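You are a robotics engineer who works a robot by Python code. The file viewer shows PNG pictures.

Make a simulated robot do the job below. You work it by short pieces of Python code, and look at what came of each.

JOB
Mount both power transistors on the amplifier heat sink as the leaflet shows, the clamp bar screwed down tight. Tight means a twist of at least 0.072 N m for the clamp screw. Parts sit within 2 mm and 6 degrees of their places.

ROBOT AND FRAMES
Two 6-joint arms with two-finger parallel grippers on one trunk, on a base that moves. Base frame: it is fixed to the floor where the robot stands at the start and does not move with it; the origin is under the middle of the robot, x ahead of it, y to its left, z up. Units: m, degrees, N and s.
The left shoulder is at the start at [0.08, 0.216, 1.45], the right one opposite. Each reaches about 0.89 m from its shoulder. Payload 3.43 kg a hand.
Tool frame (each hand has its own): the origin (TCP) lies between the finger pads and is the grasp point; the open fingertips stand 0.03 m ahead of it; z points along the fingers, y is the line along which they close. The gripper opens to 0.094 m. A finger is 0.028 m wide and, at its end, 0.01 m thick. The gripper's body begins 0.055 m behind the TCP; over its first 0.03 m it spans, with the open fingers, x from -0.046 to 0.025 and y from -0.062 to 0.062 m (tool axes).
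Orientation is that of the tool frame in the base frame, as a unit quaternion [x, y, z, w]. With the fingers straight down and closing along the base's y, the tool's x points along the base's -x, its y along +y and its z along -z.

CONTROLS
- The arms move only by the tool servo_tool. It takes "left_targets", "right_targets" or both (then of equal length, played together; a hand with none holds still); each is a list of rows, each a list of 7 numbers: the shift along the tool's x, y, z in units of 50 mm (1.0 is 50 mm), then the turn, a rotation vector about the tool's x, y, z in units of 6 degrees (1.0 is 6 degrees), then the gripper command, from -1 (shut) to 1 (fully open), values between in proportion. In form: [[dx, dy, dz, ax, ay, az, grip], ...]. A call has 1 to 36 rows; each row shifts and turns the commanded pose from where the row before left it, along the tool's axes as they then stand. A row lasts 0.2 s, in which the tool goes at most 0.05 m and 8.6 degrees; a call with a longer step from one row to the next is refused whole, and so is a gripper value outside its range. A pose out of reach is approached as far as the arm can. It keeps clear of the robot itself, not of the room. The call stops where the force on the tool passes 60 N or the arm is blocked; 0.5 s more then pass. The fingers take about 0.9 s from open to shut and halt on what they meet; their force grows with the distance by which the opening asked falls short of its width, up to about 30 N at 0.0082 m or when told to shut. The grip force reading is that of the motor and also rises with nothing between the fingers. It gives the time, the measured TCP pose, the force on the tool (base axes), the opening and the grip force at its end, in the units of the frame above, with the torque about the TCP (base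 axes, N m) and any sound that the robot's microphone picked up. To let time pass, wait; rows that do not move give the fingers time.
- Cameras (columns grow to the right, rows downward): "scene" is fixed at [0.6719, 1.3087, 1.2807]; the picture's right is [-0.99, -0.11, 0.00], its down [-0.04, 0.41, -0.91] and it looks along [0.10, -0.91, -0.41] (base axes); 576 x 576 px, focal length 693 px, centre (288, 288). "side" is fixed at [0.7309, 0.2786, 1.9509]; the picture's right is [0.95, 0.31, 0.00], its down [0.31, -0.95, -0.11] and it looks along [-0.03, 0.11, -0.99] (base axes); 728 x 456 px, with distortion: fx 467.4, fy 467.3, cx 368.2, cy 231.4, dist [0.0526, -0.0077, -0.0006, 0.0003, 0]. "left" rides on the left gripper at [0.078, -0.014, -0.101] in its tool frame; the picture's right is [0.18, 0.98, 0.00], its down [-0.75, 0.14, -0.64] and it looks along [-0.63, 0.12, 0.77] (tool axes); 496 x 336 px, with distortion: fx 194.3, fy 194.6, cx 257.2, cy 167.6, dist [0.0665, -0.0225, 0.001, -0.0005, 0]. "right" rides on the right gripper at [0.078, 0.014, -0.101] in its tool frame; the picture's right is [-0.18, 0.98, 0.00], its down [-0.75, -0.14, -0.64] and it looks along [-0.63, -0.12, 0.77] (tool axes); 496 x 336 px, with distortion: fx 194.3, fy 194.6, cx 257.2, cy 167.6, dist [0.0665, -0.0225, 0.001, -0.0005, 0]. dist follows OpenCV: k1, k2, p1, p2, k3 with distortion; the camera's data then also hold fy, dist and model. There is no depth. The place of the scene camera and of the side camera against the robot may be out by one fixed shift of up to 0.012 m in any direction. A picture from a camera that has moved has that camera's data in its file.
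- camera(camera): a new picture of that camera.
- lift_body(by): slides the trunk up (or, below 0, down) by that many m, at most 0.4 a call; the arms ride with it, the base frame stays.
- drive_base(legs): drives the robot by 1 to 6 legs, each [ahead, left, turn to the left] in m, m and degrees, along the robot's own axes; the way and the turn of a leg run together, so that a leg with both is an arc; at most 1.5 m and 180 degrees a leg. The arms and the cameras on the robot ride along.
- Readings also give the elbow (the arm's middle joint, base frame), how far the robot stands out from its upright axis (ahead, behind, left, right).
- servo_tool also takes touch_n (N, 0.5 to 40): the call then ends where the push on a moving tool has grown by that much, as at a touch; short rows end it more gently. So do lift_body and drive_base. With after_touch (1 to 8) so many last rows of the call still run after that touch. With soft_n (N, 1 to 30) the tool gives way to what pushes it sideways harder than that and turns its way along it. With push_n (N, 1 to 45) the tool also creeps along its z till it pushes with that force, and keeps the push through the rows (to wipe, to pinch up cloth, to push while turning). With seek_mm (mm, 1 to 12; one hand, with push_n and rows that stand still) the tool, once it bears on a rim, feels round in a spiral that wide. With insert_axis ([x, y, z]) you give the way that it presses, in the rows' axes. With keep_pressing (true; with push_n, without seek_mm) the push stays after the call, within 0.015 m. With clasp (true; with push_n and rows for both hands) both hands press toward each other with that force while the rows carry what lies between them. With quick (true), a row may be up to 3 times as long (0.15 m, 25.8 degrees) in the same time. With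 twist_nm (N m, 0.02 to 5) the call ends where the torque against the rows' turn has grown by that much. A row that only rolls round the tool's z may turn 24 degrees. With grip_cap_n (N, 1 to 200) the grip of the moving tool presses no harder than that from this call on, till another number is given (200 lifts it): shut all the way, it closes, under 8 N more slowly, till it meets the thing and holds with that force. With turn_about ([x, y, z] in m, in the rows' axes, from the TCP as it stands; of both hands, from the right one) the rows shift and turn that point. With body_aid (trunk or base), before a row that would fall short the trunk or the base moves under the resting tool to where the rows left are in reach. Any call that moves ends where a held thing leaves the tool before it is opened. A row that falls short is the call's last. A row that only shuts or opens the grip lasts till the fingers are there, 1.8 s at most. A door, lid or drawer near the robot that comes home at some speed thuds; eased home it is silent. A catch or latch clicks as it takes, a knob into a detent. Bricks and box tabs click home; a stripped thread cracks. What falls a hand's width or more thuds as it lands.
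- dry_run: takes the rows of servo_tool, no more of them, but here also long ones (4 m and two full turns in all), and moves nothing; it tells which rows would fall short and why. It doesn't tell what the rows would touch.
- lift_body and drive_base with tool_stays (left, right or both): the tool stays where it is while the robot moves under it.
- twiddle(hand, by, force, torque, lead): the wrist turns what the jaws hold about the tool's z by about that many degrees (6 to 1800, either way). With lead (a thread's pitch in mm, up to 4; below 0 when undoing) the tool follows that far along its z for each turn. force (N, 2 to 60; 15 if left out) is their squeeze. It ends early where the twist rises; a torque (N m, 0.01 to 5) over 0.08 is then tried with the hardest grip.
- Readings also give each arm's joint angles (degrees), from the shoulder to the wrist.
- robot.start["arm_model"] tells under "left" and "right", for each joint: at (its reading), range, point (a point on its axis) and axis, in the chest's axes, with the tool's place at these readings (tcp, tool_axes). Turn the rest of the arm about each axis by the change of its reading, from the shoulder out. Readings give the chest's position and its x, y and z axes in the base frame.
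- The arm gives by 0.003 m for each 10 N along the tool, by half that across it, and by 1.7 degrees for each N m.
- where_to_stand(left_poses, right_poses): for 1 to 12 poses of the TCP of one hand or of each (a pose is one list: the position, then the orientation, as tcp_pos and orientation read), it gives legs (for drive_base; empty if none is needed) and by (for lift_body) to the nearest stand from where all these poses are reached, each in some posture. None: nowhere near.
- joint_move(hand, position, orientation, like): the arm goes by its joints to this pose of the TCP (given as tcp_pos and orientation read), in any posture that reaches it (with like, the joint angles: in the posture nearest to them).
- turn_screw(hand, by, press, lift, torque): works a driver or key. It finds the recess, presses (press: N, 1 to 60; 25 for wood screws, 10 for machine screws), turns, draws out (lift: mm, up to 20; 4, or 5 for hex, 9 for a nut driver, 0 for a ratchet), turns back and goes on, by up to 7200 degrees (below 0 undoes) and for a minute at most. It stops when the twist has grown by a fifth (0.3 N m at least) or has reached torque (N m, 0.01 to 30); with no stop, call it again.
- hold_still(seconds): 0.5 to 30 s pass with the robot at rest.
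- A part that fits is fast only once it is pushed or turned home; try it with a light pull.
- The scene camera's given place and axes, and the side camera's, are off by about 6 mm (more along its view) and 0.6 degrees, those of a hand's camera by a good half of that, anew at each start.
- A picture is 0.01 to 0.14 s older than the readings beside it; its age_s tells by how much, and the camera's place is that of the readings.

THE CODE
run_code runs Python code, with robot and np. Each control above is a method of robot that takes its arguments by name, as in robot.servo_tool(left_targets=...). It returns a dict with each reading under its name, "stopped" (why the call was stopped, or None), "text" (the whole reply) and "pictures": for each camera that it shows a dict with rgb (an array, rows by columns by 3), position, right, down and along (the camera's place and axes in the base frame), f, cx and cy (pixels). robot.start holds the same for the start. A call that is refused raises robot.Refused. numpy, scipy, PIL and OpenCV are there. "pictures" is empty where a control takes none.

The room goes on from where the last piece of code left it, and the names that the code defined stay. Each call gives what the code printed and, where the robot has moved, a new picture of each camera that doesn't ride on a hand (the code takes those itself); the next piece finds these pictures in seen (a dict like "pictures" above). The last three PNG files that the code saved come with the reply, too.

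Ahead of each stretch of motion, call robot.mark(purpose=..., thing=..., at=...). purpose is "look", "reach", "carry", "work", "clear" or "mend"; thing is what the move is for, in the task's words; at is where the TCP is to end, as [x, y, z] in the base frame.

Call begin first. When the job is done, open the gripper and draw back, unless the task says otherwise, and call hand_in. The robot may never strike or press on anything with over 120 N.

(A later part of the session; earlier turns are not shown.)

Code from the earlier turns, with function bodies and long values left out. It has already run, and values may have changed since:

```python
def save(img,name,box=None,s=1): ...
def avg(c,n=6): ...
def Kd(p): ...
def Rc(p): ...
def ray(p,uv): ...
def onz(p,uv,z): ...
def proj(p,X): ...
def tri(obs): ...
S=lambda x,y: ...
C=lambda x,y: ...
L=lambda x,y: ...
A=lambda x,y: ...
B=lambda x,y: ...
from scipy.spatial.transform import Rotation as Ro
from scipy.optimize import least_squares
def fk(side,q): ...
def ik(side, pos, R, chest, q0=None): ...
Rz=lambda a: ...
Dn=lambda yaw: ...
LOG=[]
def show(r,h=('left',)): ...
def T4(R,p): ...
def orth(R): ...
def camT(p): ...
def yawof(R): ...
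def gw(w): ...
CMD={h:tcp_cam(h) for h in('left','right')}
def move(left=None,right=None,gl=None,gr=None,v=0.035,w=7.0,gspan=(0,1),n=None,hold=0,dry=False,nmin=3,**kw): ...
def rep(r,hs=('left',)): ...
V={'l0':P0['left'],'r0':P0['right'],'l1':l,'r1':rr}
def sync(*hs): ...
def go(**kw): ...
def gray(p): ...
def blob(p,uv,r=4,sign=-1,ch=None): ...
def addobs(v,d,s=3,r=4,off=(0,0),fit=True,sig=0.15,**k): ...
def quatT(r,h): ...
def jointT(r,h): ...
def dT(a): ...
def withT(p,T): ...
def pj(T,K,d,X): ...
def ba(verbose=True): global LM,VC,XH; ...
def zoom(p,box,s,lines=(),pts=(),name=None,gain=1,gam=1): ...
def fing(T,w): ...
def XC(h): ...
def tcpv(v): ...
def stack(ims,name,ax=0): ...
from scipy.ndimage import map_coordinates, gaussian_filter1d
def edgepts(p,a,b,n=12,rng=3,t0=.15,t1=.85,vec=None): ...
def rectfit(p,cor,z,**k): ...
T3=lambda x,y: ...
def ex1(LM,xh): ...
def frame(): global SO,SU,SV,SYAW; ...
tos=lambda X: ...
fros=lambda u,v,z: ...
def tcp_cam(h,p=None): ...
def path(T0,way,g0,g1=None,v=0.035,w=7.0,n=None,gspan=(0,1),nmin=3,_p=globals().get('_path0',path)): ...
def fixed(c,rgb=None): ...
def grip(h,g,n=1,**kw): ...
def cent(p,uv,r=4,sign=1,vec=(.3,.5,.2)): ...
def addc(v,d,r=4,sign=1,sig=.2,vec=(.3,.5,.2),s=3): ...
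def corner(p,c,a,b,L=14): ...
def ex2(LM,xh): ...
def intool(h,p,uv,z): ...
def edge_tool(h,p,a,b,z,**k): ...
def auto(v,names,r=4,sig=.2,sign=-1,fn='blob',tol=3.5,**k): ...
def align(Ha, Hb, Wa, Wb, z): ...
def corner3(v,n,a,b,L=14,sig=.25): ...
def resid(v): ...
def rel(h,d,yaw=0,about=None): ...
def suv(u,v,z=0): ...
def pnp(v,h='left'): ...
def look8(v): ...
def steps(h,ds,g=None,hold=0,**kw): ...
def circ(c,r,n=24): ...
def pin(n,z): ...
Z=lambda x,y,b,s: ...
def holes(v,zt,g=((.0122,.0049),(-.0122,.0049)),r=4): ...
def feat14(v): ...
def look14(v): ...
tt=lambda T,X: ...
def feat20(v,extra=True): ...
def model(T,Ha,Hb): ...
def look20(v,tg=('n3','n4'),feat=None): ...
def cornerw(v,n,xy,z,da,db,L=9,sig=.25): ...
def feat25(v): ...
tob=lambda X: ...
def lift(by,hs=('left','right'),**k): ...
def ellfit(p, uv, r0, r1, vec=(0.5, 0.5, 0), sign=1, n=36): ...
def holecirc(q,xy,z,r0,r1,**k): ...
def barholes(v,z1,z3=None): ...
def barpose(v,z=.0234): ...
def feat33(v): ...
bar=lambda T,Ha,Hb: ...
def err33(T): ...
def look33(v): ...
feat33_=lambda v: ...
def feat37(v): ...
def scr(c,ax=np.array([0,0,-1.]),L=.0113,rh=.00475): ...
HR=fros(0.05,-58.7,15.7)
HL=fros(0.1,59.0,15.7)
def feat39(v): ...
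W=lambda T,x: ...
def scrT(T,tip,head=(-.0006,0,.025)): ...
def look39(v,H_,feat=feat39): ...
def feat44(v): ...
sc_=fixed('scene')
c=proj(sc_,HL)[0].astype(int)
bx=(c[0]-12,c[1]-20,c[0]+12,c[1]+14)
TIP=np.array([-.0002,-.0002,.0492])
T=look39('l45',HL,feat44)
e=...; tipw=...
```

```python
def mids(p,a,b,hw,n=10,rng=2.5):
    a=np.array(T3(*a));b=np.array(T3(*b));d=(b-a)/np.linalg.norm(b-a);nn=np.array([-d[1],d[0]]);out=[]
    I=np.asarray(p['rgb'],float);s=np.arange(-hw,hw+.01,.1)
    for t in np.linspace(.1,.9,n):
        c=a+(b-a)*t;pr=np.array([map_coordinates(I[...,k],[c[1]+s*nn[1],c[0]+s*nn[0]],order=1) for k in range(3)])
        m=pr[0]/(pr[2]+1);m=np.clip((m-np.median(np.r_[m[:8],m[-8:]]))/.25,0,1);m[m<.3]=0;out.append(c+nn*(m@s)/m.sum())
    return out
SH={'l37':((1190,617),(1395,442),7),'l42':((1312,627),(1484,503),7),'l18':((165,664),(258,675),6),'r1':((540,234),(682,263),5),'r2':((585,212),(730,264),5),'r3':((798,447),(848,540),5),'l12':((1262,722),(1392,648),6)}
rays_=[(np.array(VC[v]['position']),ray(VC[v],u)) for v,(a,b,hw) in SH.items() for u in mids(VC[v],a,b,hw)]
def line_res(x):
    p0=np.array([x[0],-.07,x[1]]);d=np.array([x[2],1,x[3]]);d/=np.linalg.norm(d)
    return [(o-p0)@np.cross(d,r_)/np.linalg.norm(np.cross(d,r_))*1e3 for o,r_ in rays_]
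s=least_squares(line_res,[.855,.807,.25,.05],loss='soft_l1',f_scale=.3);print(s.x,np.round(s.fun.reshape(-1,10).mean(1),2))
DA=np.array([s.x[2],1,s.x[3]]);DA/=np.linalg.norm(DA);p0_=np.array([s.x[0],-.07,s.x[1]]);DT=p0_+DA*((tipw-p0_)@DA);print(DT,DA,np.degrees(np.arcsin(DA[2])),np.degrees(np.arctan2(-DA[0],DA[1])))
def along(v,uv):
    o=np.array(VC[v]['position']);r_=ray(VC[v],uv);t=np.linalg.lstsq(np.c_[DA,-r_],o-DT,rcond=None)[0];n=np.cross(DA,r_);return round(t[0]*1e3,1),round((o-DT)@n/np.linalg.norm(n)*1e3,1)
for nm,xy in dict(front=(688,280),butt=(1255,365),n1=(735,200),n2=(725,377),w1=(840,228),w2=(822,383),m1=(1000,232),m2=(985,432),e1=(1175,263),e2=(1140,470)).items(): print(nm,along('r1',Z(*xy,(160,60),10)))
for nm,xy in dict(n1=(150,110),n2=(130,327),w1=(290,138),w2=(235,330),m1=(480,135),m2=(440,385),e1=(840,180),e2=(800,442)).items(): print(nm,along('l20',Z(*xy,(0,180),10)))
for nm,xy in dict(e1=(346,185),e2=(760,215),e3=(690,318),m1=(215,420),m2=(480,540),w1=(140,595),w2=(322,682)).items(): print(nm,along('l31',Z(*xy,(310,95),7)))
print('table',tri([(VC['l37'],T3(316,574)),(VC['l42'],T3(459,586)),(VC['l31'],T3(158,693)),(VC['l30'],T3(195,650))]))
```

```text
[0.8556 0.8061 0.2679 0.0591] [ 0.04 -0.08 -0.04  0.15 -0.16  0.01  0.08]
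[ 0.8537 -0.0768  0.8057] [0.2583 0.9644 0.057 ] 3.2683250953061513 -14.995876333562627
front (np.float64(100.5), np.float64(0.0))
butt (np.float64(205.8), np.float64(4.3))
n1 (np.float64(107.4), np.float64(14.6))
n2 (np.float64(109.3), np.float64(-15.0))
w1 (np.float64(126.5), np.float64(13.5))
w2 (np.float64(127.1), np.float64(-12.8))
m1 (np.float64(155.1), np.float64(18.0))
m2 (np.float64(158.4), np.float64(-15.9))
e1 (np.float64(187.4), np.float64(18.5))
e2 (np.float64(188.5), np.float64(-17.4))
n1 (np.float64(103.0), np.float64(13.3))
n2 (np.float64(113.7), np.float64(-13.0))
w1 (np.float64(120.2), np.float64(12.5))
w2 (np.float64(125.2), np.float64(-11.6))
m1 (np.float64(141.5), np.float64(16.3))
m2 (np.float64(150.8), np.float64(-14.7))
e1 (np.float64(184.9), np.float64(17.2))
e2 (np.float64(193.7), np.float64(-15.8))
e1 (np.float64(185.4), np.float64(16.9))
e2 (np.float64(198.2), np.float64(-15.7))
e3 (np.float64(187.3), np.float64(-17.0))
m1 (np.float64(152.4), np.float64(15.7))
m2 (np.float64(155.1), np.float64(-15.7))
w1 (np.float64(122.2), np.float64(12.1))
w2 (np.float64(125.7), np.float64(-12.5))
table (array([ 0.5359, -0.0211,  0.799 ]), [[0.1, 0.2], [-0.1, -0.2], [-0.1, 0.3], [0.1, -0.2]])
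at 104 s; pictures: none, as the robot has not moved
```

```python
Zv=np.array([0,0,1.])
def Rright(A,y=None):
    x=-A;y=-SU if y is None else y;y=y-x*(y@x);y/=np.linalg.norm(y);return np.c_[x,y,np.cross(x,y)]
def Rleft(A):
    z=-A;y=SU-z*(SU@z);y/=np.linalg.norm(y);return np.c_[np.cross(y,z),y,z]
SR,ZR,SL=.122,.0222,.172
Rp=Rright(DA,np.cross(Zv,DA)/np.linalg.norm(np.cross(Zv,DA)));pp=DT+DA*SR-Rp[:,2]*ZR;print(pp,Rp)
ch=np.array([.2168,.1212,1.3808,5.35])
qr=np.array([13.4,22.3,0,84.8,0,-107.2,-68]);ql=np.array([4.2,29.8,0,69.7,.1,-99.6,-114.8])
print('pick',ik('right',pp,Rp,ch,qr))
for ang in(40,50):
  for G in([.78,.05,.925],[.80,.07,.93],[.82,.06,.93]):
    A_=np.cos(np.radians(ang))*SV+np.sin(np.radians(ang))*Zv;G=np.array(G);Rr=Rright(A_);Rl=Rleft(A_)
    print(ang,G,'tip',G-A_*SR)
    for nm,s_,p_,R_,q_ in(('R','right',G-Rr[:,2]*ZR,Rr,qr),('Rback','right',G-Rr[:,2]*(ZR+.05),Rr,qr),('L','left',G+A_*(SL-SR),Rl,ql),('Lpre','left',G+A_*(SL-SR+.075),Rl,ql)):
        q,e=ik(s_,p_,R_,ch,q_);print('   ',nm,np.round(q),round(e,1))
ch2=ch+[0,0,.125,0]
for H_ in(HR,HL):
    for z in(1.04,1.065): print(z,ik('left',[H_[0],H_[1],z],Dn(-15),ch2,ql))
```

```text
[0.8849 0.0396 0.8348] [[-0.2583 -0.9659  0.0148]
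 [-0.9644  0.2587  0.0551]
 [-0.057  -0.     -0.9984]]
pick (array([ -6.075 ,  42.9364,   0.    ,  35.1745,   3.0092, -76.6894, -64.2367]), np.float64(3.6027979930720745e-13))
40 [0.78  0.05  0.925] tip [ 0.7555 -0.0402  0.8466]
    R [  6.  12.   0.  96.  39. -95. -67.] 0.0
    Rback [  10.   13.    0.  103.   40. -103.  -66.] 0.0
    L [-16.  37.   0.  56.  50. -95. -91.] 0.0
    Lpre [ -10.   38.    0.   62.   51. -104.  -89.] 0.0
40 [0.8  0.07 0.93] tip [ 0.7755 -0.0202  0.8516]
    R [  3.  15.   0.  92.  38. -93. -66.] 0.0
    Rback [   7.   16.    0.   99.   40. -101.  -64.] 0.0
    L [-14.  41.   0.  50.  50. -95. -94.] 0.0
    Lpre [  -8.   42.    0.   55.   51. -104.  -92.] 0.0
40 [0.82 0.06 0.93] tip [ 0.7955 -0.0302  0.8516]
    R [  5.  19.   0.  88.  38. -93. -67.] 0.0
    Rback [   9.   19.    0.   95.   40. -101.  -66.] 0.0
    L [-14.  47.   0.  38.  50. -91. -98.] 0.0
    Lpre [  -9.   48.    0.   45.   50. -101.  -95.] 0.0
50 [0.78  0.05  0.925] tip [ 0.7595 -0.0257  0.8315]
    R [ 10.  10.   0.  93.  49. -91. -73.] 0.0
    Rback [ 15.  10.   0.  99.  50. -98. -71.] 0.0
    L [-19.  36.   0.  62.  40. -97. -86.] 0.0
    Lpre [ -14.   38.    0.   69.   42. -107.  -83.] 0.0
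50 [0.8  0.07 0.93] tip [ 0.7795 -0.0057  0.8365]
    R [  7.  14.   0.  90.  48. -89. -71.] 0.0
    Rback [ 12.  13.   0.  96.  50. -96. -70.] 0.0
    L [-17.  39.   0.  57.  40. -98. -88.] 0.0
    Lpre [ -12.   41.    0.   64.   42. -107.  -86.] 0.0
50 [0.82 0.06 0.93] tip [ 0.7995 -0.0157  0.8365]
    R [  8.  17.   0.  85.  48. -89. -73.] 0.0
    Rback [ 13.  17.   0.  92.  50. -96. -71.] 0.0
    L [-17.  45.   0.  48.  40. -94. -91.] 0.0
    Lpre [ -13.   46.    0.   56.   41. -104.  -88.] 0.0
1.04 (array([  -8.2254,   23.7225,    0.    ,   82.9715,    0.0085, -106.7102,  -12.1221]), np.float64(5.742143625152532e-13))
1.065 (array([  -8.2251,   24.5882,    0.    ,   86.1842,    0.0087, -110.7886,  -12.1219]), np.float64(9.77254064905687e-11))
1.04 (array([   4.253 ,   30.1945,    0.    ,   72.4638,    0.0046, -102.6759,  -24.602 ]), np.float64(2.745054305938578e-13))
1.065 (array([   4.2531,   30.8212,    0.    ,   75.9355,    0.0046, -106.7743,  -24.6018]), np.float64(2.3797610705713793e-13))
at 104 s; pictures: none, as the robot has not moved
```

```python
ang=45;A_=np.cos(np.radians(ang))*SV+np.sin(np.radians(ang))*Zv;G=np.array([.81,.055,.935]);Rr=Rright(A_);Rl=Rleft(A_)
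Am=np.cos(np.radians(62))*SV+np.sin(np.radians(62))*Zv
CMD['left'][:3,3]+=[-.0003,-.0004,.0012]
CMD['right']=T4(Dn(60.1),[.7971,-.1528,.9127])
robot.mark(purpose='reach',thing='screwdriver',at=pp.tolist())
p0=CMD['left'][:3,3];R0=CMD['left'][:3,:3]
lw=[(p0+[0,0,.025],R0),(p0+suv(5,-40,60),Rleft(np.cos(np.radians(80))*SV+np.sin(np.radians(80))*Zv)),((0.83,0.25,1.0),Rleft(Am))]
r=go(left=lw,right=[((0.86,-0.03,0.90),Dn(71)),(pp-Rp[:,2]*.03,Rp)],gl=gw(0.06),gr=gw(0.052),gspan=(.4,1),v=0.028,hold=1)
V['r4']=avg('right');save(V['r4']['rgb'],'a.png',None,3)
zoom(fixed('scene'),(235,255,315,335),12,name='b.png',gam=.7)
```

```text
Traceback (most recent call last):
  File "code70", line 9, in <module>
    r=go(left=lw,right=[((0.86,-0.03,0.90),Dn(71)),(pp-Rp[:,2]*.03,Rp)],gl=gw(0.06),gr=gw(0.052),gspan=(.4,1),v=0.028,hold=1)
  File "code8", line 5, in go
    if 'every row is in reach' not in d['text']: raise RuntimeError(d['text'])
                                                 ^^^^^^^^^^^^^^^^^^^^^^^^^^^^^
RuntimeError: left hand would fall short: row 7 (row 7: joint 5 at its end (1 is at the shoulder); short by 0.012 m and 1.0 degrees; another posture of the arm reaches the last pose; with body_aid the robot looks for a place from which the rows are in reach)
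at 104 s; pictures: scene, side
```

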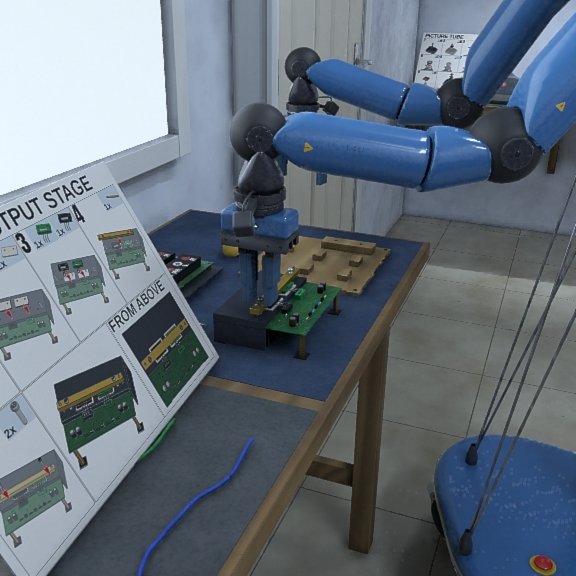

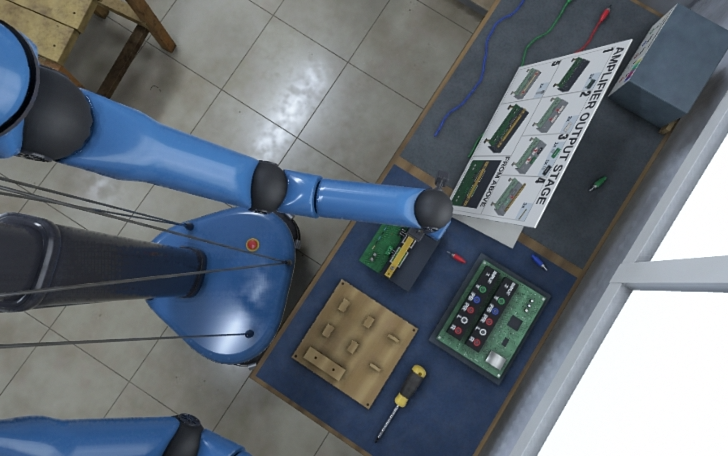

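```python
Aa=lambda a:np.cos(np.radians(a))*SV+np.sin(np.radians(a))*Zv
lw=[(p0+[0,0,.022],R0),((0.80,0.36,0.938),Rleft(Aa(85))),((0.83,0.22,0.975),Rleft(Aa(66)))]
for p_,R_ in lw: print(ik('left',p_,R_,ch,ql))
r=go(left=lw,right=[((0.86,-0.03,0.90),Dn(71)),(pp-Rp[:,2]*.03,Rp)],gl=gw(0.06),gr=gw(0.052),gspan=(.4,1),v=0.028,hold=1)
V['r4']=avg('right');save(V['r4']['rgb'],'a.png',None,3)
zoom(fixed('scene'),(235,255,315,335),12,name='b.png',gam=.7)
```

```text
(array([   4.1433,   30.1064,    0.    ,   72.9635,    0.0046, -103.0874, -114.6747]), np.float64(2.3680992393770843e-13))
(array([  -1.6731,   30.3093,    0.    ,   76.2951,    4.9867, -108.1767, -107.3673]), np.float64(3.0203528036064543e-13))
(array([  -9.5987,   39.6611,    0.    ,   63.5486,   24.624 , -106.5038,  -94.522 ]), np.float64(2.098320401512226e-13))
t 106.9 stopped None
left [0.8299 0.2213 0.9761] [0.778, 0.594, -0.164, 0.124] F [-1.0, 0.1, -0.8] M [0.04, 0.02, -0.02] w 0.0599 g 0.1 q [-9.7, 39.7, 0.0, 63.8, 24.4, -106.8, -94.4]
right [0.8851 0.0376 0.8623] [-0.607, 0.794, 0.02, 0.022] F [0.1, 0.2, 0.3] M [-0.04, 0.02, -0.03] w 0.0514 g 0.0 q [-5.7, 40.4, 0.0, 45.2, 3.2, -84.4, -64.0]
chest [0.2169, 0.1212, 1.3808] [0.2138, 0.1234, 5.4]
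  bycam [0.8295 0.2206 0.9761] yaw -105.34 z [-0.1089 -0.3874 -0.9155] cam-cmd mm [-0.47  0.61  1.06] deg [ 0.31  0.08 -0.16]
  bycam [0.8837 0.0376 0.8629] yaw 74.92 z [ 0.0112  0.057  -0.9983] cam-cmd mm [-0.73 -0.38 -1.9 ] deg [ 0.11  0.21 -0.09]
  > left joints allow a turn about the tool's z of: [70.0, -260.0]
  > right joints allow a turn about the tool's z of: [230.0, -100.0]
at 107 s; pictures: scene, side, a.png, b.png
```

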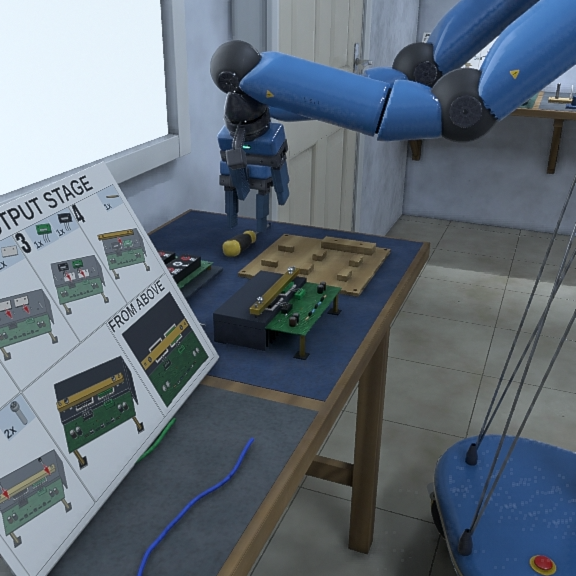

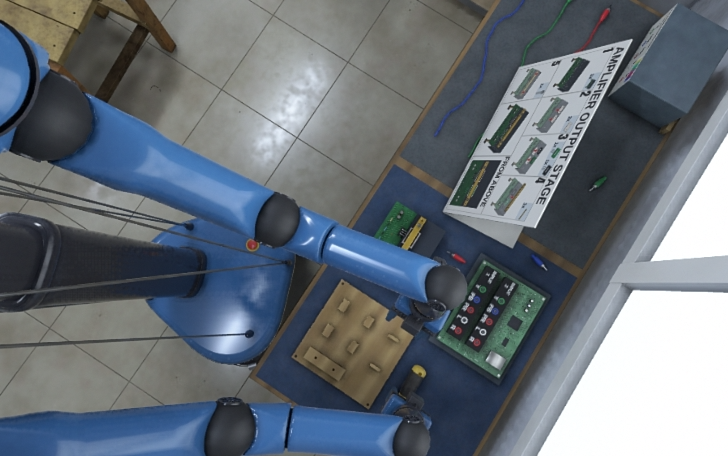

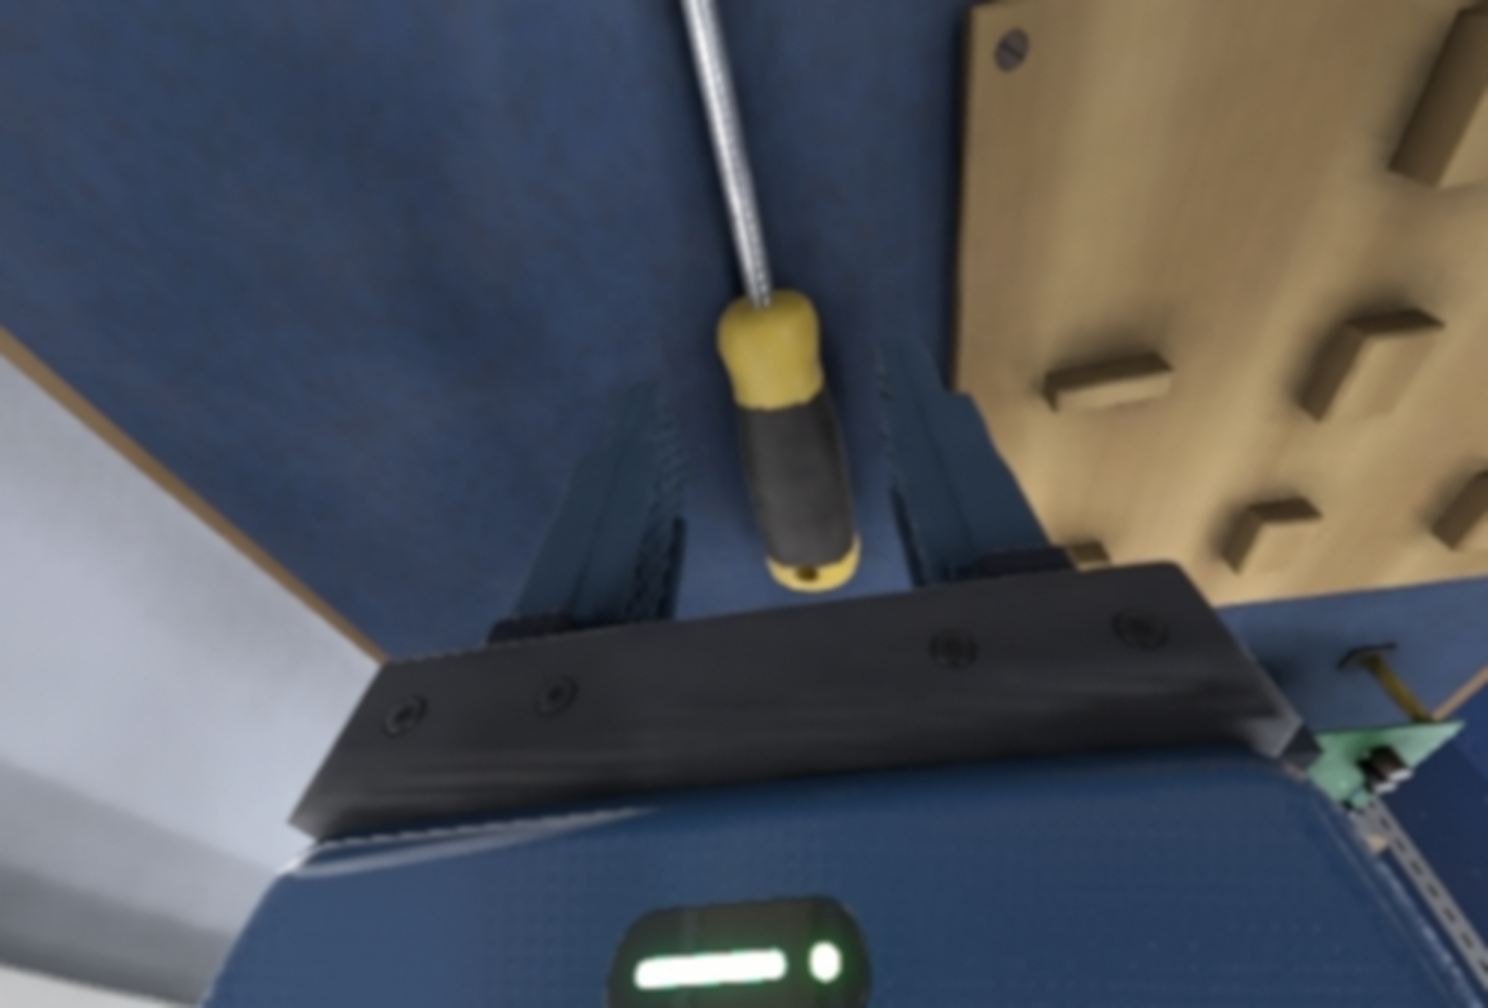

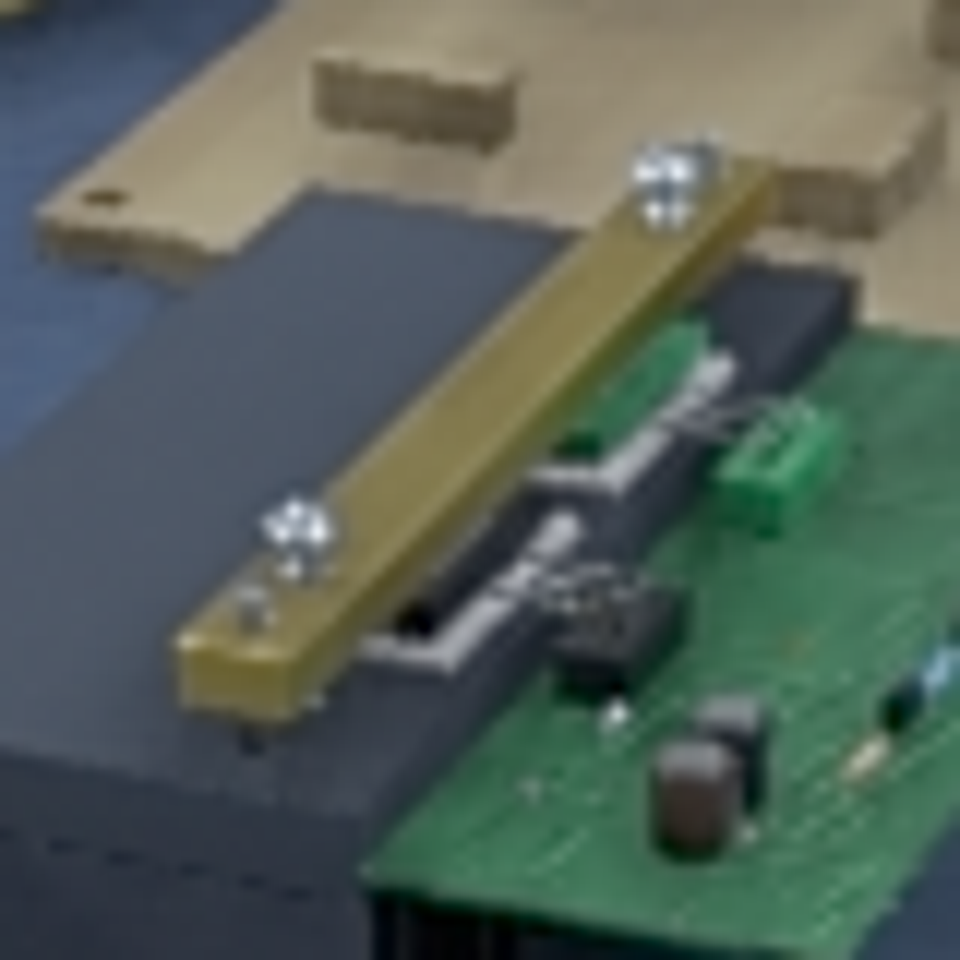

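```python
CMD['right'][:3,3]+=[-.0003,-.0004,-.0020]
T=tcp_cam('right');print('axis in tool',tt(T,DT+DA*SR)*1e3,tt(T,DT+DA*.05)*1e3)
q=withT(V['r4'],T@XC('right'));print(proj(q,[DT+DA*.1,DT+DA*.05,LM['t3']])*3+1)
r=go(right=[(pp,Rp)],v=0.008,hold=1,touch_n=5)
if r['stopped'] is None:
    V['r5']=avg('right')
    r=grip('right',-1,grip_cap_n=200)
V['r6']=avg('right')
stack([zoom(V[v],(200,0,320,220),6,gam=.7) for v in('r5','r6')],'a.png',1)
```

```text
axis in tool [-0.6229 -0.8002 50.3371] [71.377  -0.9242 50.2718]
[[ 756.4008  297.8212]
 [ 705.388    53.5634]
 [1006.9941   51.4206]]
t 108.5 stopped None
right [0.8837 0.04   0.8355] [-0.607, 0.794, 0.02, 0.022] F [-0.7, 0.6, -0.1] M [-0.01, 0.01, 0.0] w 0.0514 g 0.0 q [-5.9, 42.8, 0.0, 35.8, 3.2, -77.3, -64.2]
chest [0.2169, 0.1212, 1.3808] [0.2138, 0.1235, 5.4]
  bycam [0.8836 0.0407 0.8359] yaw 74.88 z [ 0.0113  0.0573 -0.9983] cam-cmd mm [-1.31  1.07  1.09] deg [ 0.13  0.2  -0.12]
  > right joints allow a turn about the tool's z of: [230.0, -100.0]
t 109.7 stopped None
right [0.8841 0.0399 0.8358] [-0.607, 0.794, 0.02, 0.021] F [0.0, 0.4, 0.8] M [0.02, -0.02, -0.02] w 0.0281 g 29.9 q [-5.9, 43.1, 0.0, 35.3, 3.2, -77.2, -64.2]
chest [0.2168, 0.1212, 1.3808] [0.2138, 0.1235, 5.4]
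  bycam [0.8841 0.0407 0.8362] yaw 74.85 z [ 0.0106  0.0569 -0.9983] cam-cmd mm [-0.85  1.02  1.43] deg [ 0.11  0.25 -0.15]
  > right joints allow a turn about the tool's z of: [230.0, -100.0]
at 110 s; pictures: scene, side, a.png
```

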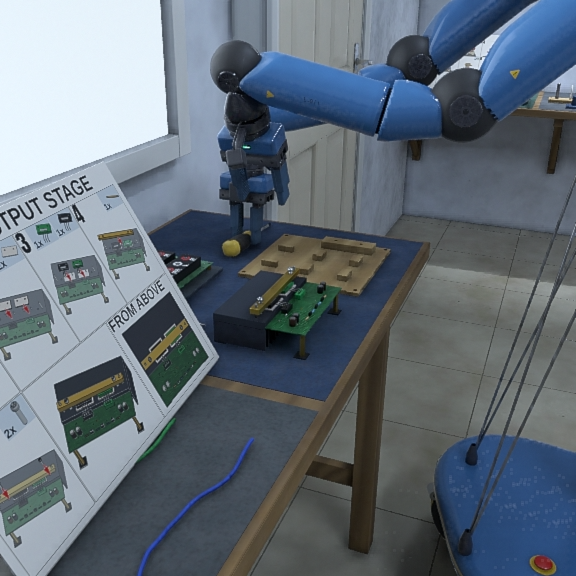

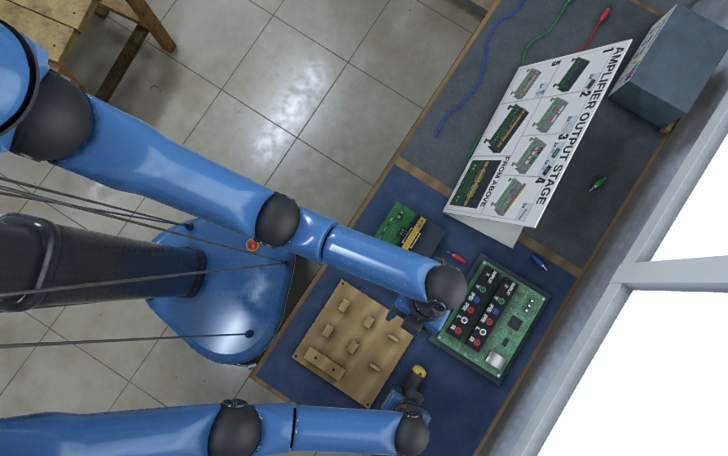

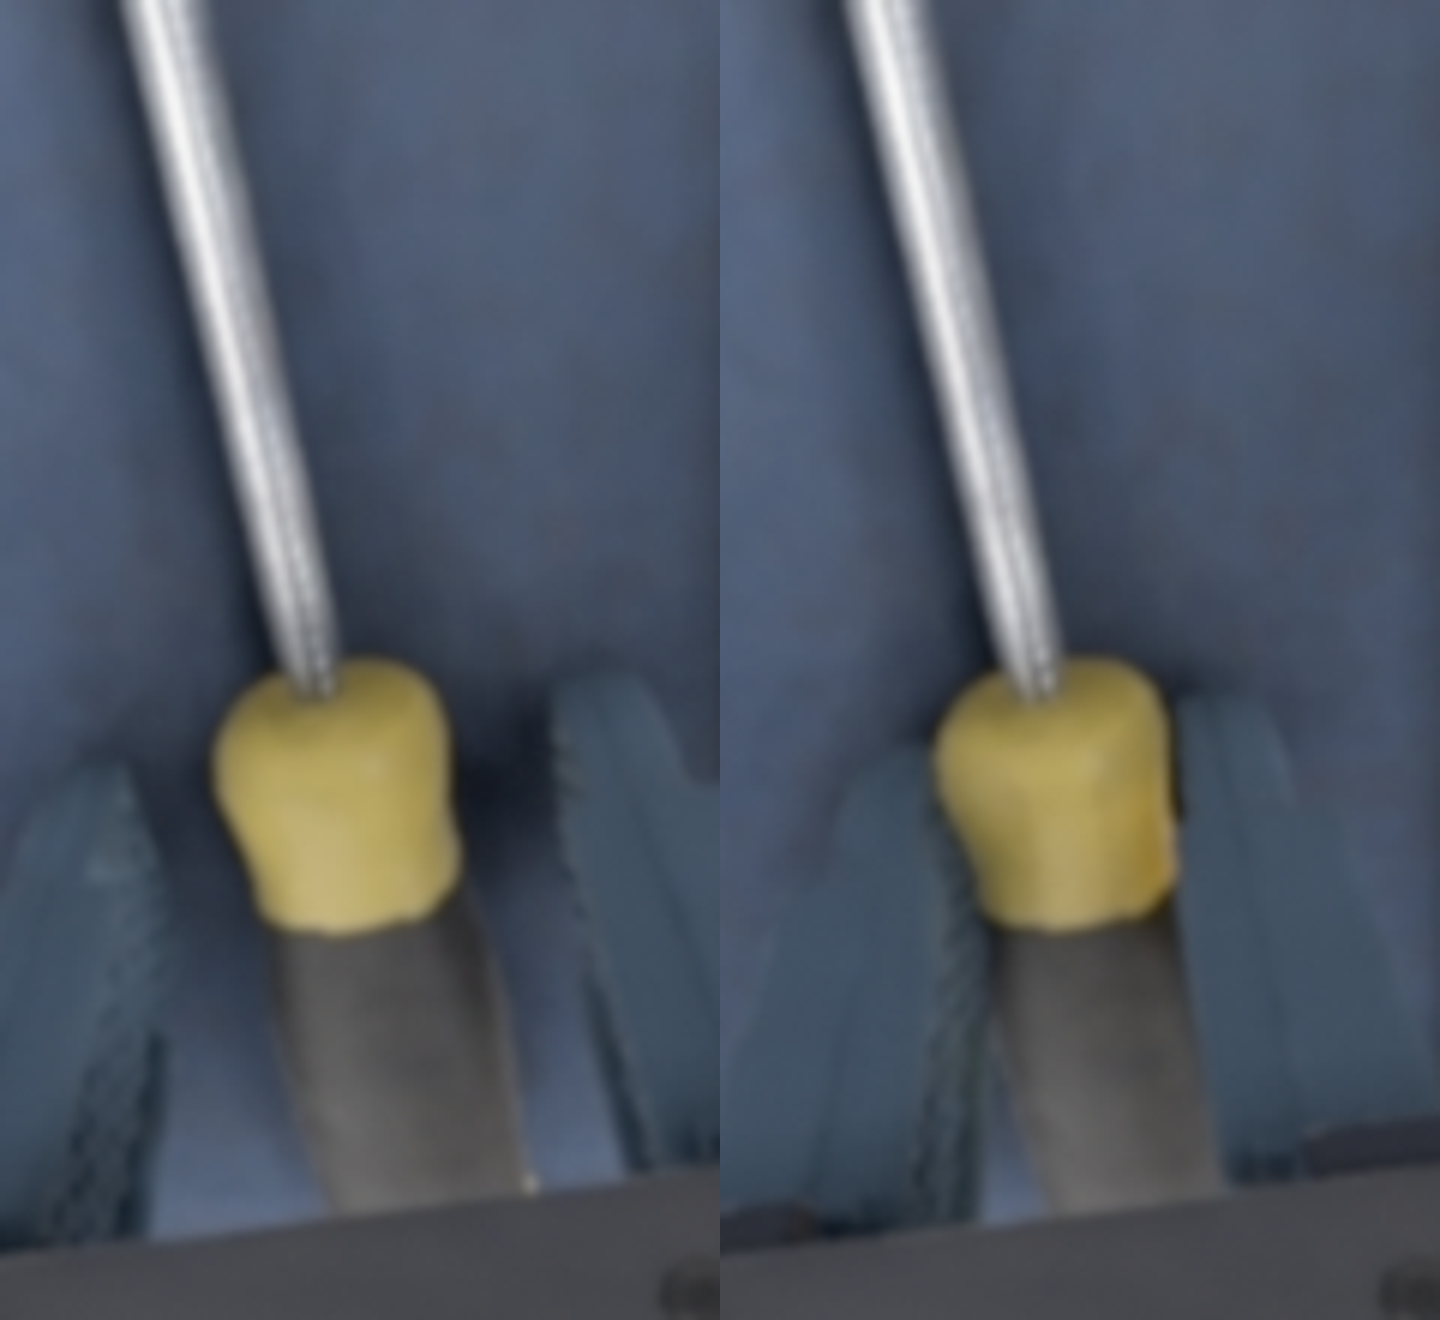

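```python
rr_=LOG[-1][1];Tr=tcp_cam('right');Tr[:3,3]=(Tr[:3,3]+rr_['right_tcp_pos'])/2
DTr=tt(Tr,DT);DAr=Tr[:3,:3].T@DA;print(DTr*1e3,DAr);PICK=Tr.copy()
CMD['right']=T4(Ro.from_rotvec(np.radians([.1,.2,-.12])).as_matrix()@CMD['right'][:3,:3],CMD['right'][:3,3]+[-.0008,.0006,.001])
CMD['left']=T4(Ro.from_rotvec(np.radians([.1,.05,-.12])).as_matrix()@CMD['left'][:3,:3],CMD['left'][:3,3]+[-.0002,.0005,.0006])
pr=G-Rr[:,2]*ZR
robot.mark(purpose='carry',thing='screwdriver',at=pr.tolist())
p0=CMD['right'][:3,3]
r=go(right=[(p0+[0,0,.025],Rp),(p0+[-.035,0,.078],Rright(Aa(20))),(pr,Rr)],left=[(G+A_*(.262-SR),Rl)],v=0.022,w=6,hold=2)
V['r7']=avg('right');V['l47']=avg('left',8)
stack([zoom(V[v],(200,0,320,220),6,gam=.7) for v in('r6','r7')],'a.png',1)
save(V['l47']['rgb'],'b.png',None,3)
```

```text
[122.4882  -1.4303  23.2974] [-1.      0.0029  0.0007]
t 112.6 stopped None
left [0.8374 0.1504 1.035 ] [0.732, 0.564, -0.304, 0.232] F [-0.1, -0.7, 0.5] M [-0.01, -0.02, -0.02] w 0.0599 g 0.1 q [-10.4, 45.1, 0.0, 56.7, 46.2, -105.4, -88.3]
right [0.8077 0.0393 0.951 ] [-0.562, 0.734, 0.231, 0.302] F [-1.3, 0.2, -0.5] M [0.02, -0.01, 0.0] w 0.0281 g 30.1 q [7.2, 16.4, 0.0, 89.7, 43.3, -92.3, -69.4]
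chest [0.217, 0.1212, 1.3808] [0.2138, 0.1235, 5.4]
  bycam [0.837  0.1515 1.0348] yaw -104.99 z [-0.1854 -0.6826 -0.7069] cam-cmd mm [1.03 1.   0.79] deg [0.04 0.21 0.19]
  bycam [0.8057 0.0413 0.9516] yaw 74.94 z [ 0.1839  0.6795 -0.7102] cam-cmd mm [-0.18  1.41  0.9 ] deg [-0.27 -0.01  0.12]
  > left joints allow a turn about the tool's z of: [80.0, -260.0]
  > right joints allow a turn about the tool's z of: [240.0, -100.0]
at 113 s; pictures: scene, side, a.png, b.png
```

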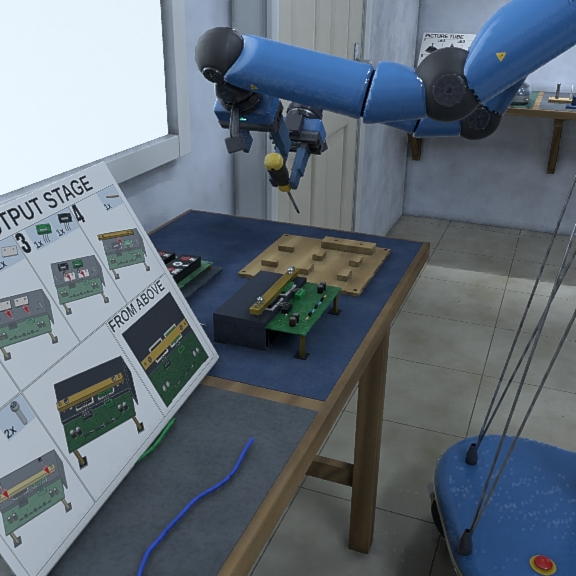

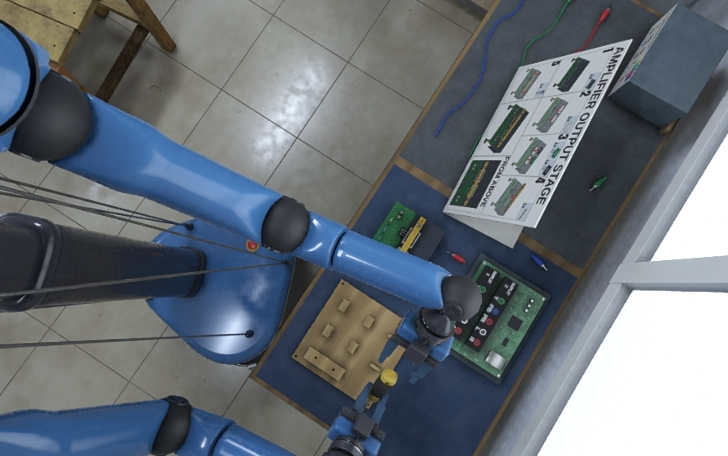

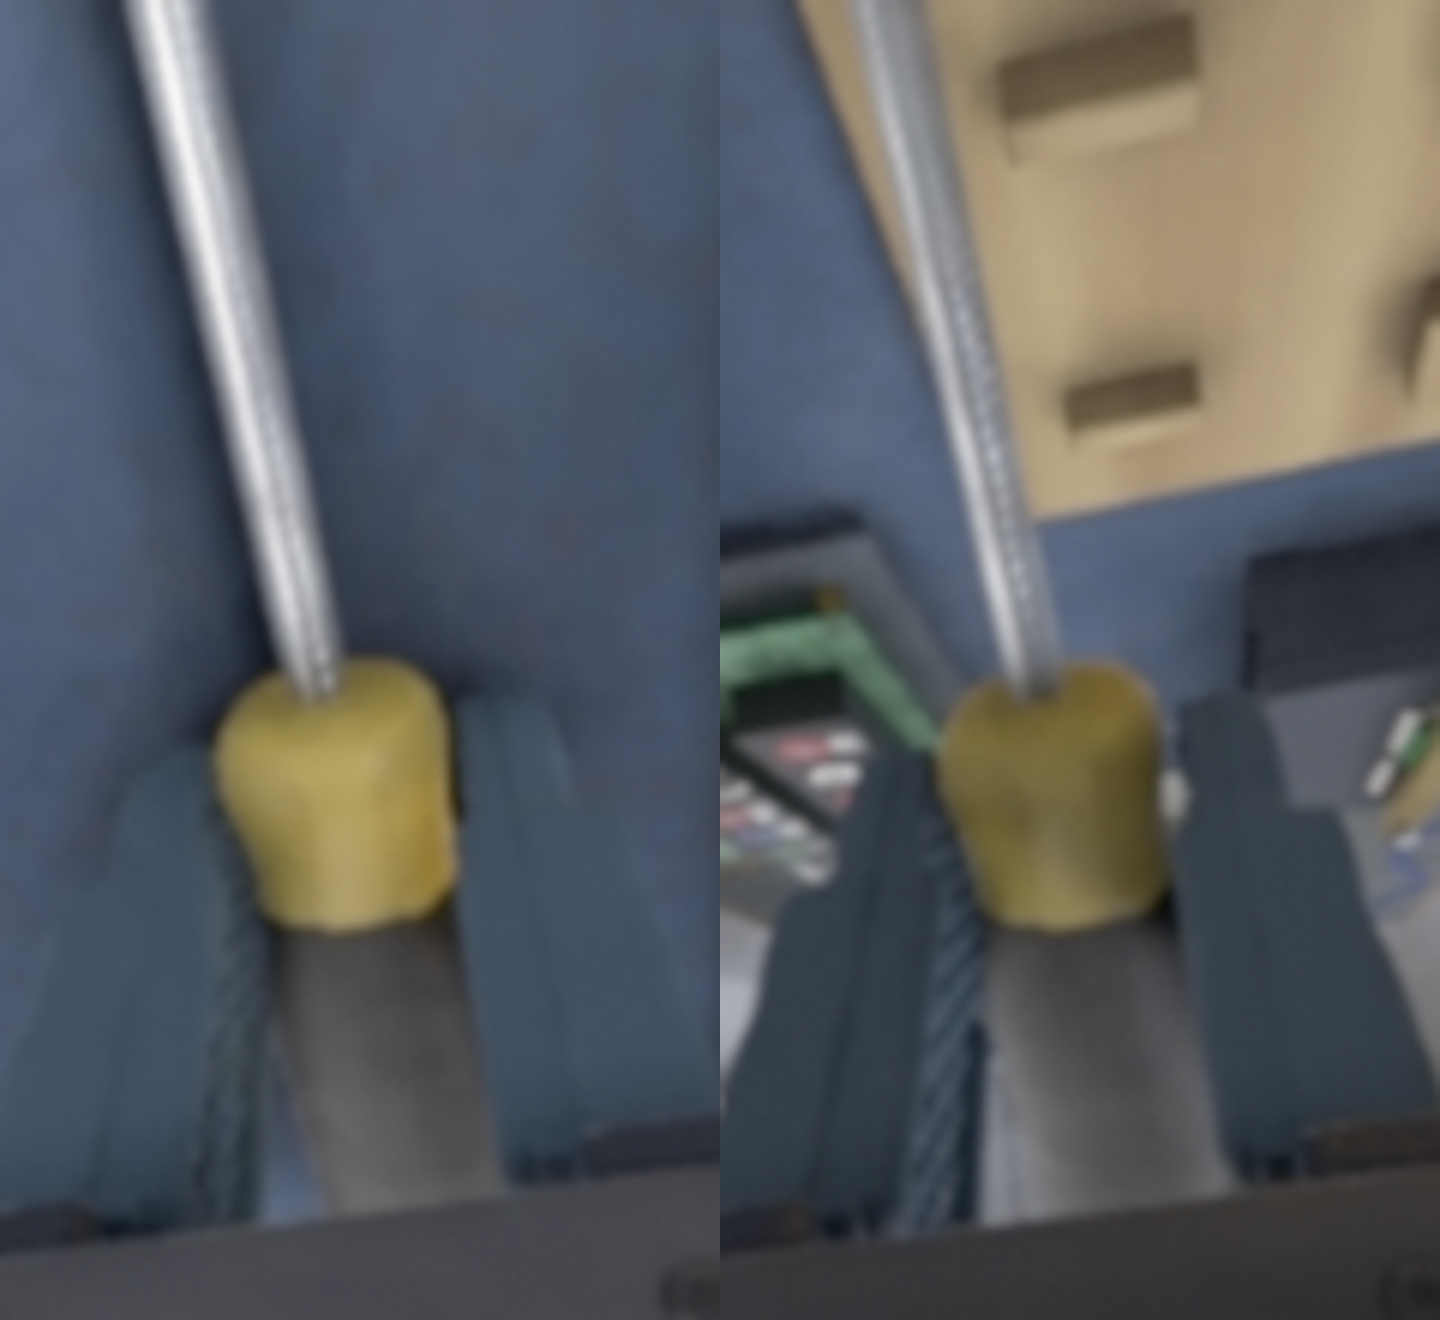

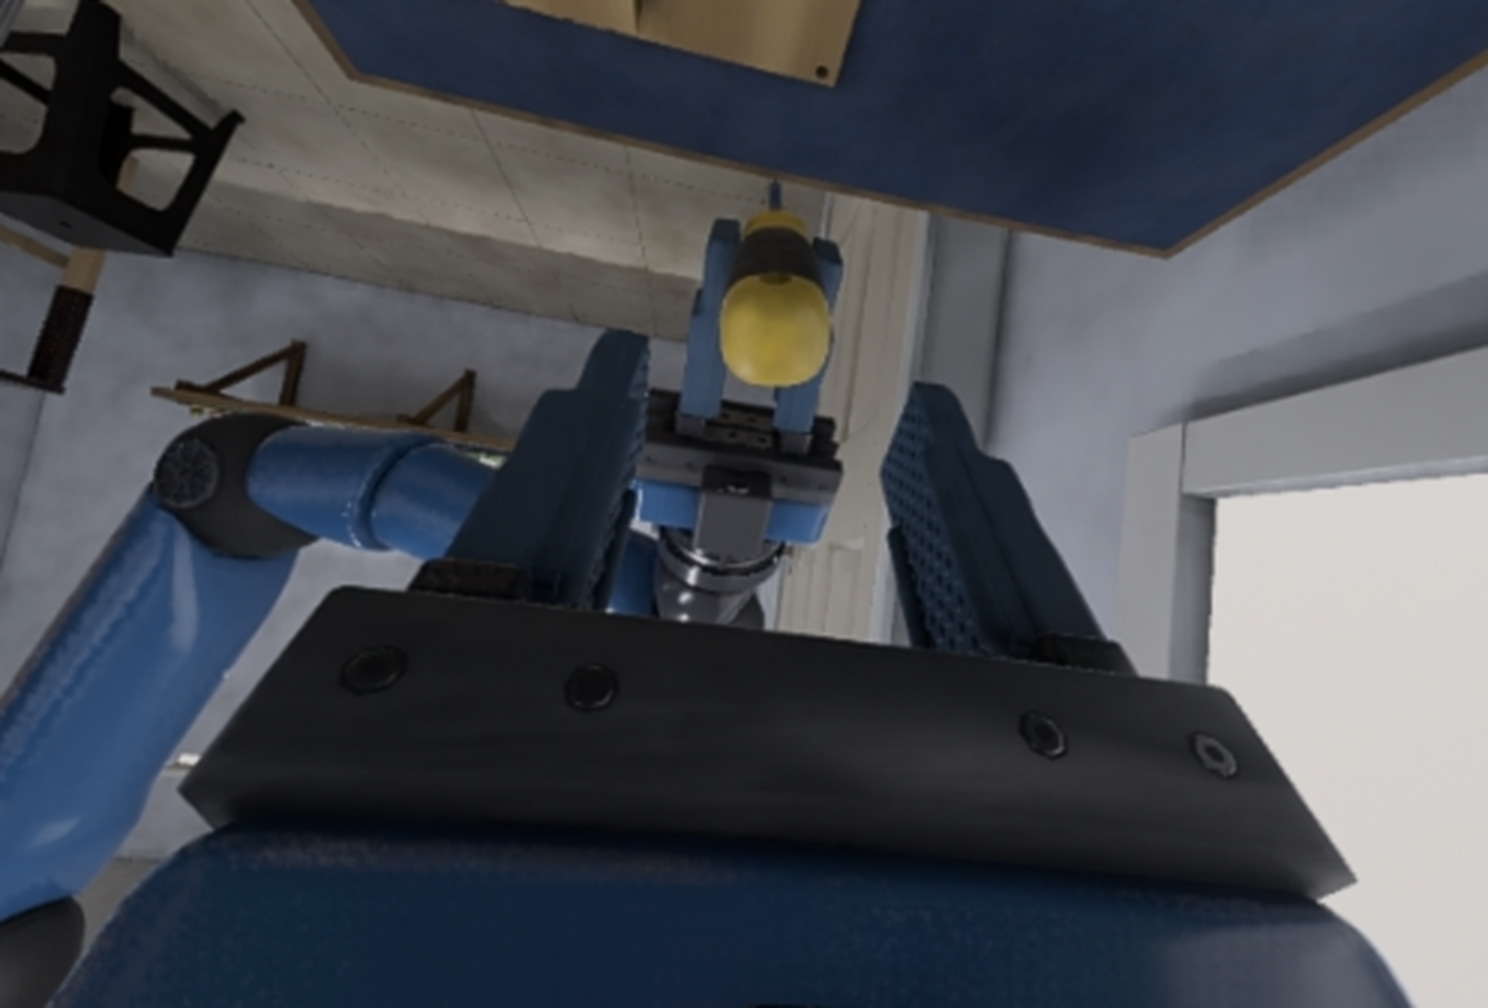

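```python
def best(h,r_):
    T=tcp_cam(h);J=jointT(r_,h);T[:3,3]=(T[:3,3]+np.array(r_[h+'_tcp_pos']))/2;return T
Tr=best('right',r);Tl=best('left',r)
tipW=W(Tr,DTr);axW=Tr[:3,:3]@DAr
print('tip in left tool',tt(Tl,tipW)*1e3,'butt',tt(Tl,tipW+axW*.205)*1e3)
def drv(tip,ax,ey):
    ex=np.cross(ey,ax);ex/=np.linalg.norm(ex);ey=np.cross(ax,ex);o=[[tip,tip+ax*.205]]
    for s_,r_ in((.108,.0135),(.190,.0165)):
        o.append([tip+ax*s_+r_*(ex*np.sign(np.cos(a))*abs(np.cos(a))**.7+ey*np.sign(np.sin(a))*abs(np.sin(a))**.7) for a in np.linspace(0,2*np.pi,33)])
    return o
q=withT(V['l47'],Tl@XC('left'));print(proj(q,LM['t3'])*3+1)
stack([zoom(q,(230,50,290,140),9,drv(tipW,axW,SU),[tipW],gam=.6),zoom(fixed('scene'),(255,140,315,225),9,drv(tipW,axW,SU),[tipW],gam=.7),zoom(fixed('side'),(360,360,410,420),12,drv(tipW,axW,SU),gam=.7)],'a.png',1)
```

```text
tip in left tool [  0.7656   1.355  262.8769] butt [ 1.7532  0.2268 57.8824]
[[821.8102  69.6727]]
at 113 s; pictures: a.png
```

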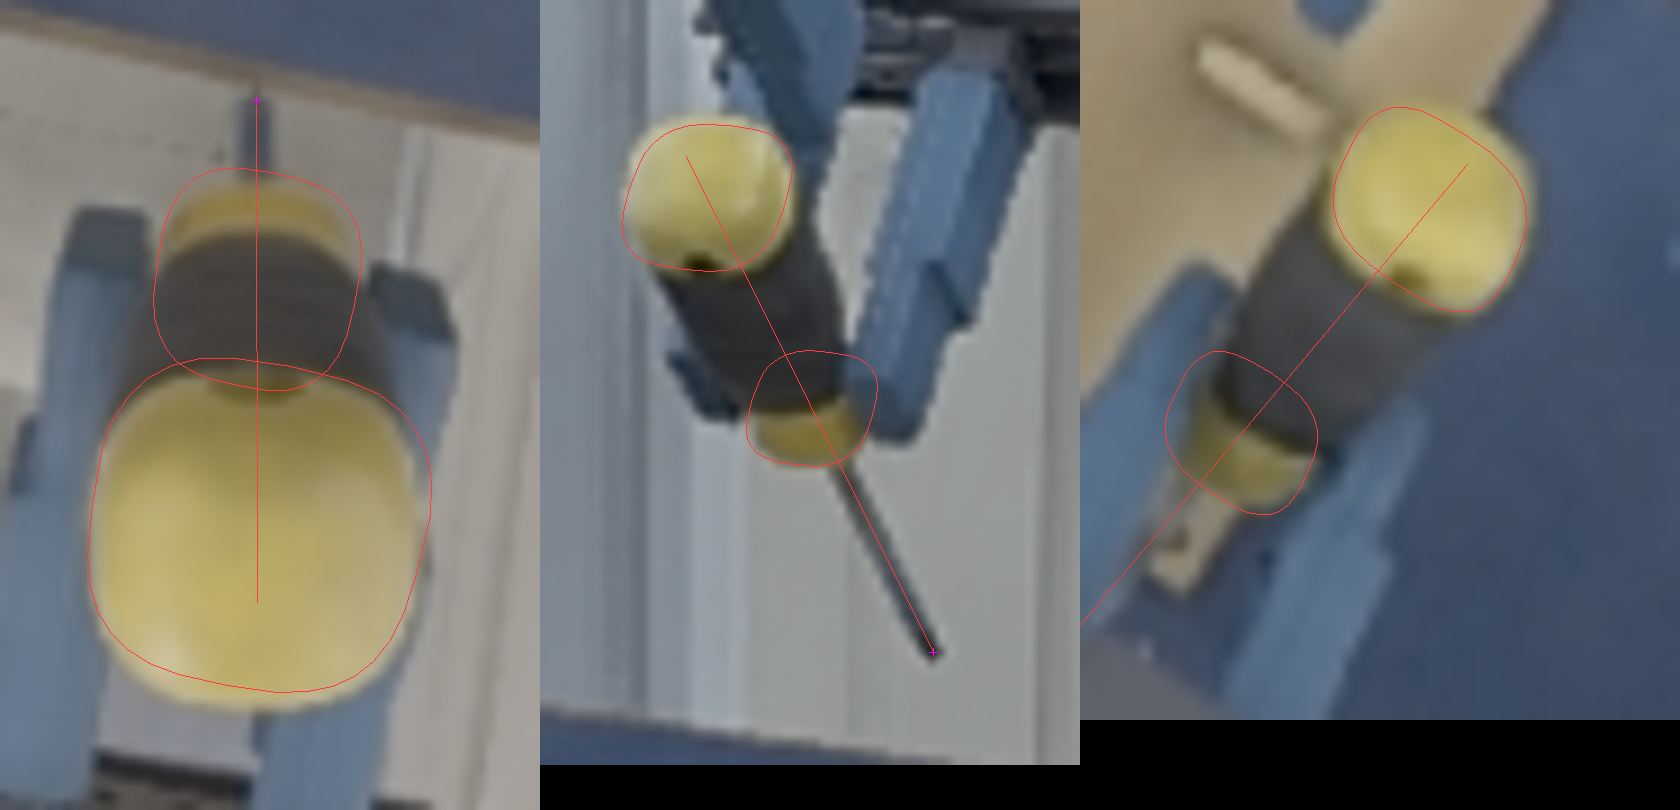

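```python
Tc=CMD['left'];Rn=Tc[:3,:3]@Ro.from_rotvec(np.radians([-.3,.1,0])).as_matrix();pn=W(Tc,[.0005,.0002,.0905])
robot.mark(purpose='reach',thing='screwdriver',at=pn.tolist())
r=go(left=[(pn,Rn)],gl=gw(0.048),v=0.018,hold=2)
V['l48']=avg('left',8)
Tr=best('right',r);Tl=best('left',r);tipW=W(Tr,DTr);axW=Tr[:3,:3]@DAr
print('tip in left tool',tt(Tl,tipW)*1e3,'butt',tt(Tl,tipW+axW*.205)*1e3,r['right_wrist_force'])
q=withT(V['l48'],Tl@XC('left'))
stack([zoom(q,(205,60,315,225),6,drv(tipW,axW,SU),[tipW],gam=.6),zoom(fixed('scene'),(245,130,315,225),10,drv(tipW,axW,SU),[tipW],gam=.7)],'a.png',1)
```

```text
t 114.7 stopped None
left [0.8193 0.0888 0.9708] [0.733, 0.562, -0.304, 0.234] F [0.1, 0.6, 0.0] M [-0.04, 0.03, -0.01] w 0.0477 g 0.0 q [-16.5, 42.6, 0.0, 49.7, 45.2, -94.3, -91.2]
chest [0.2169, 0.1211, 1.3808] [0.2138, 0.1235, 5.4]
  bycam [0.8183 0.0887 0.9699] yaw -105.13 z [-0.1837 -0.6849 -0.7051] cam-cmd mm [-1.12 -0.35  0.23] deg [-0.23  0.16 -0.16]
  > left joints allow a turn about the tool's z of: [80.0, -260.0]
tip in left tool [  1.3652   2.3029 171.3774] butt [  1.9095   1.6461 -33.6208] [-0.5, 0.8, -0.8]
at 115 s; pictures: scene, side, a.png
```

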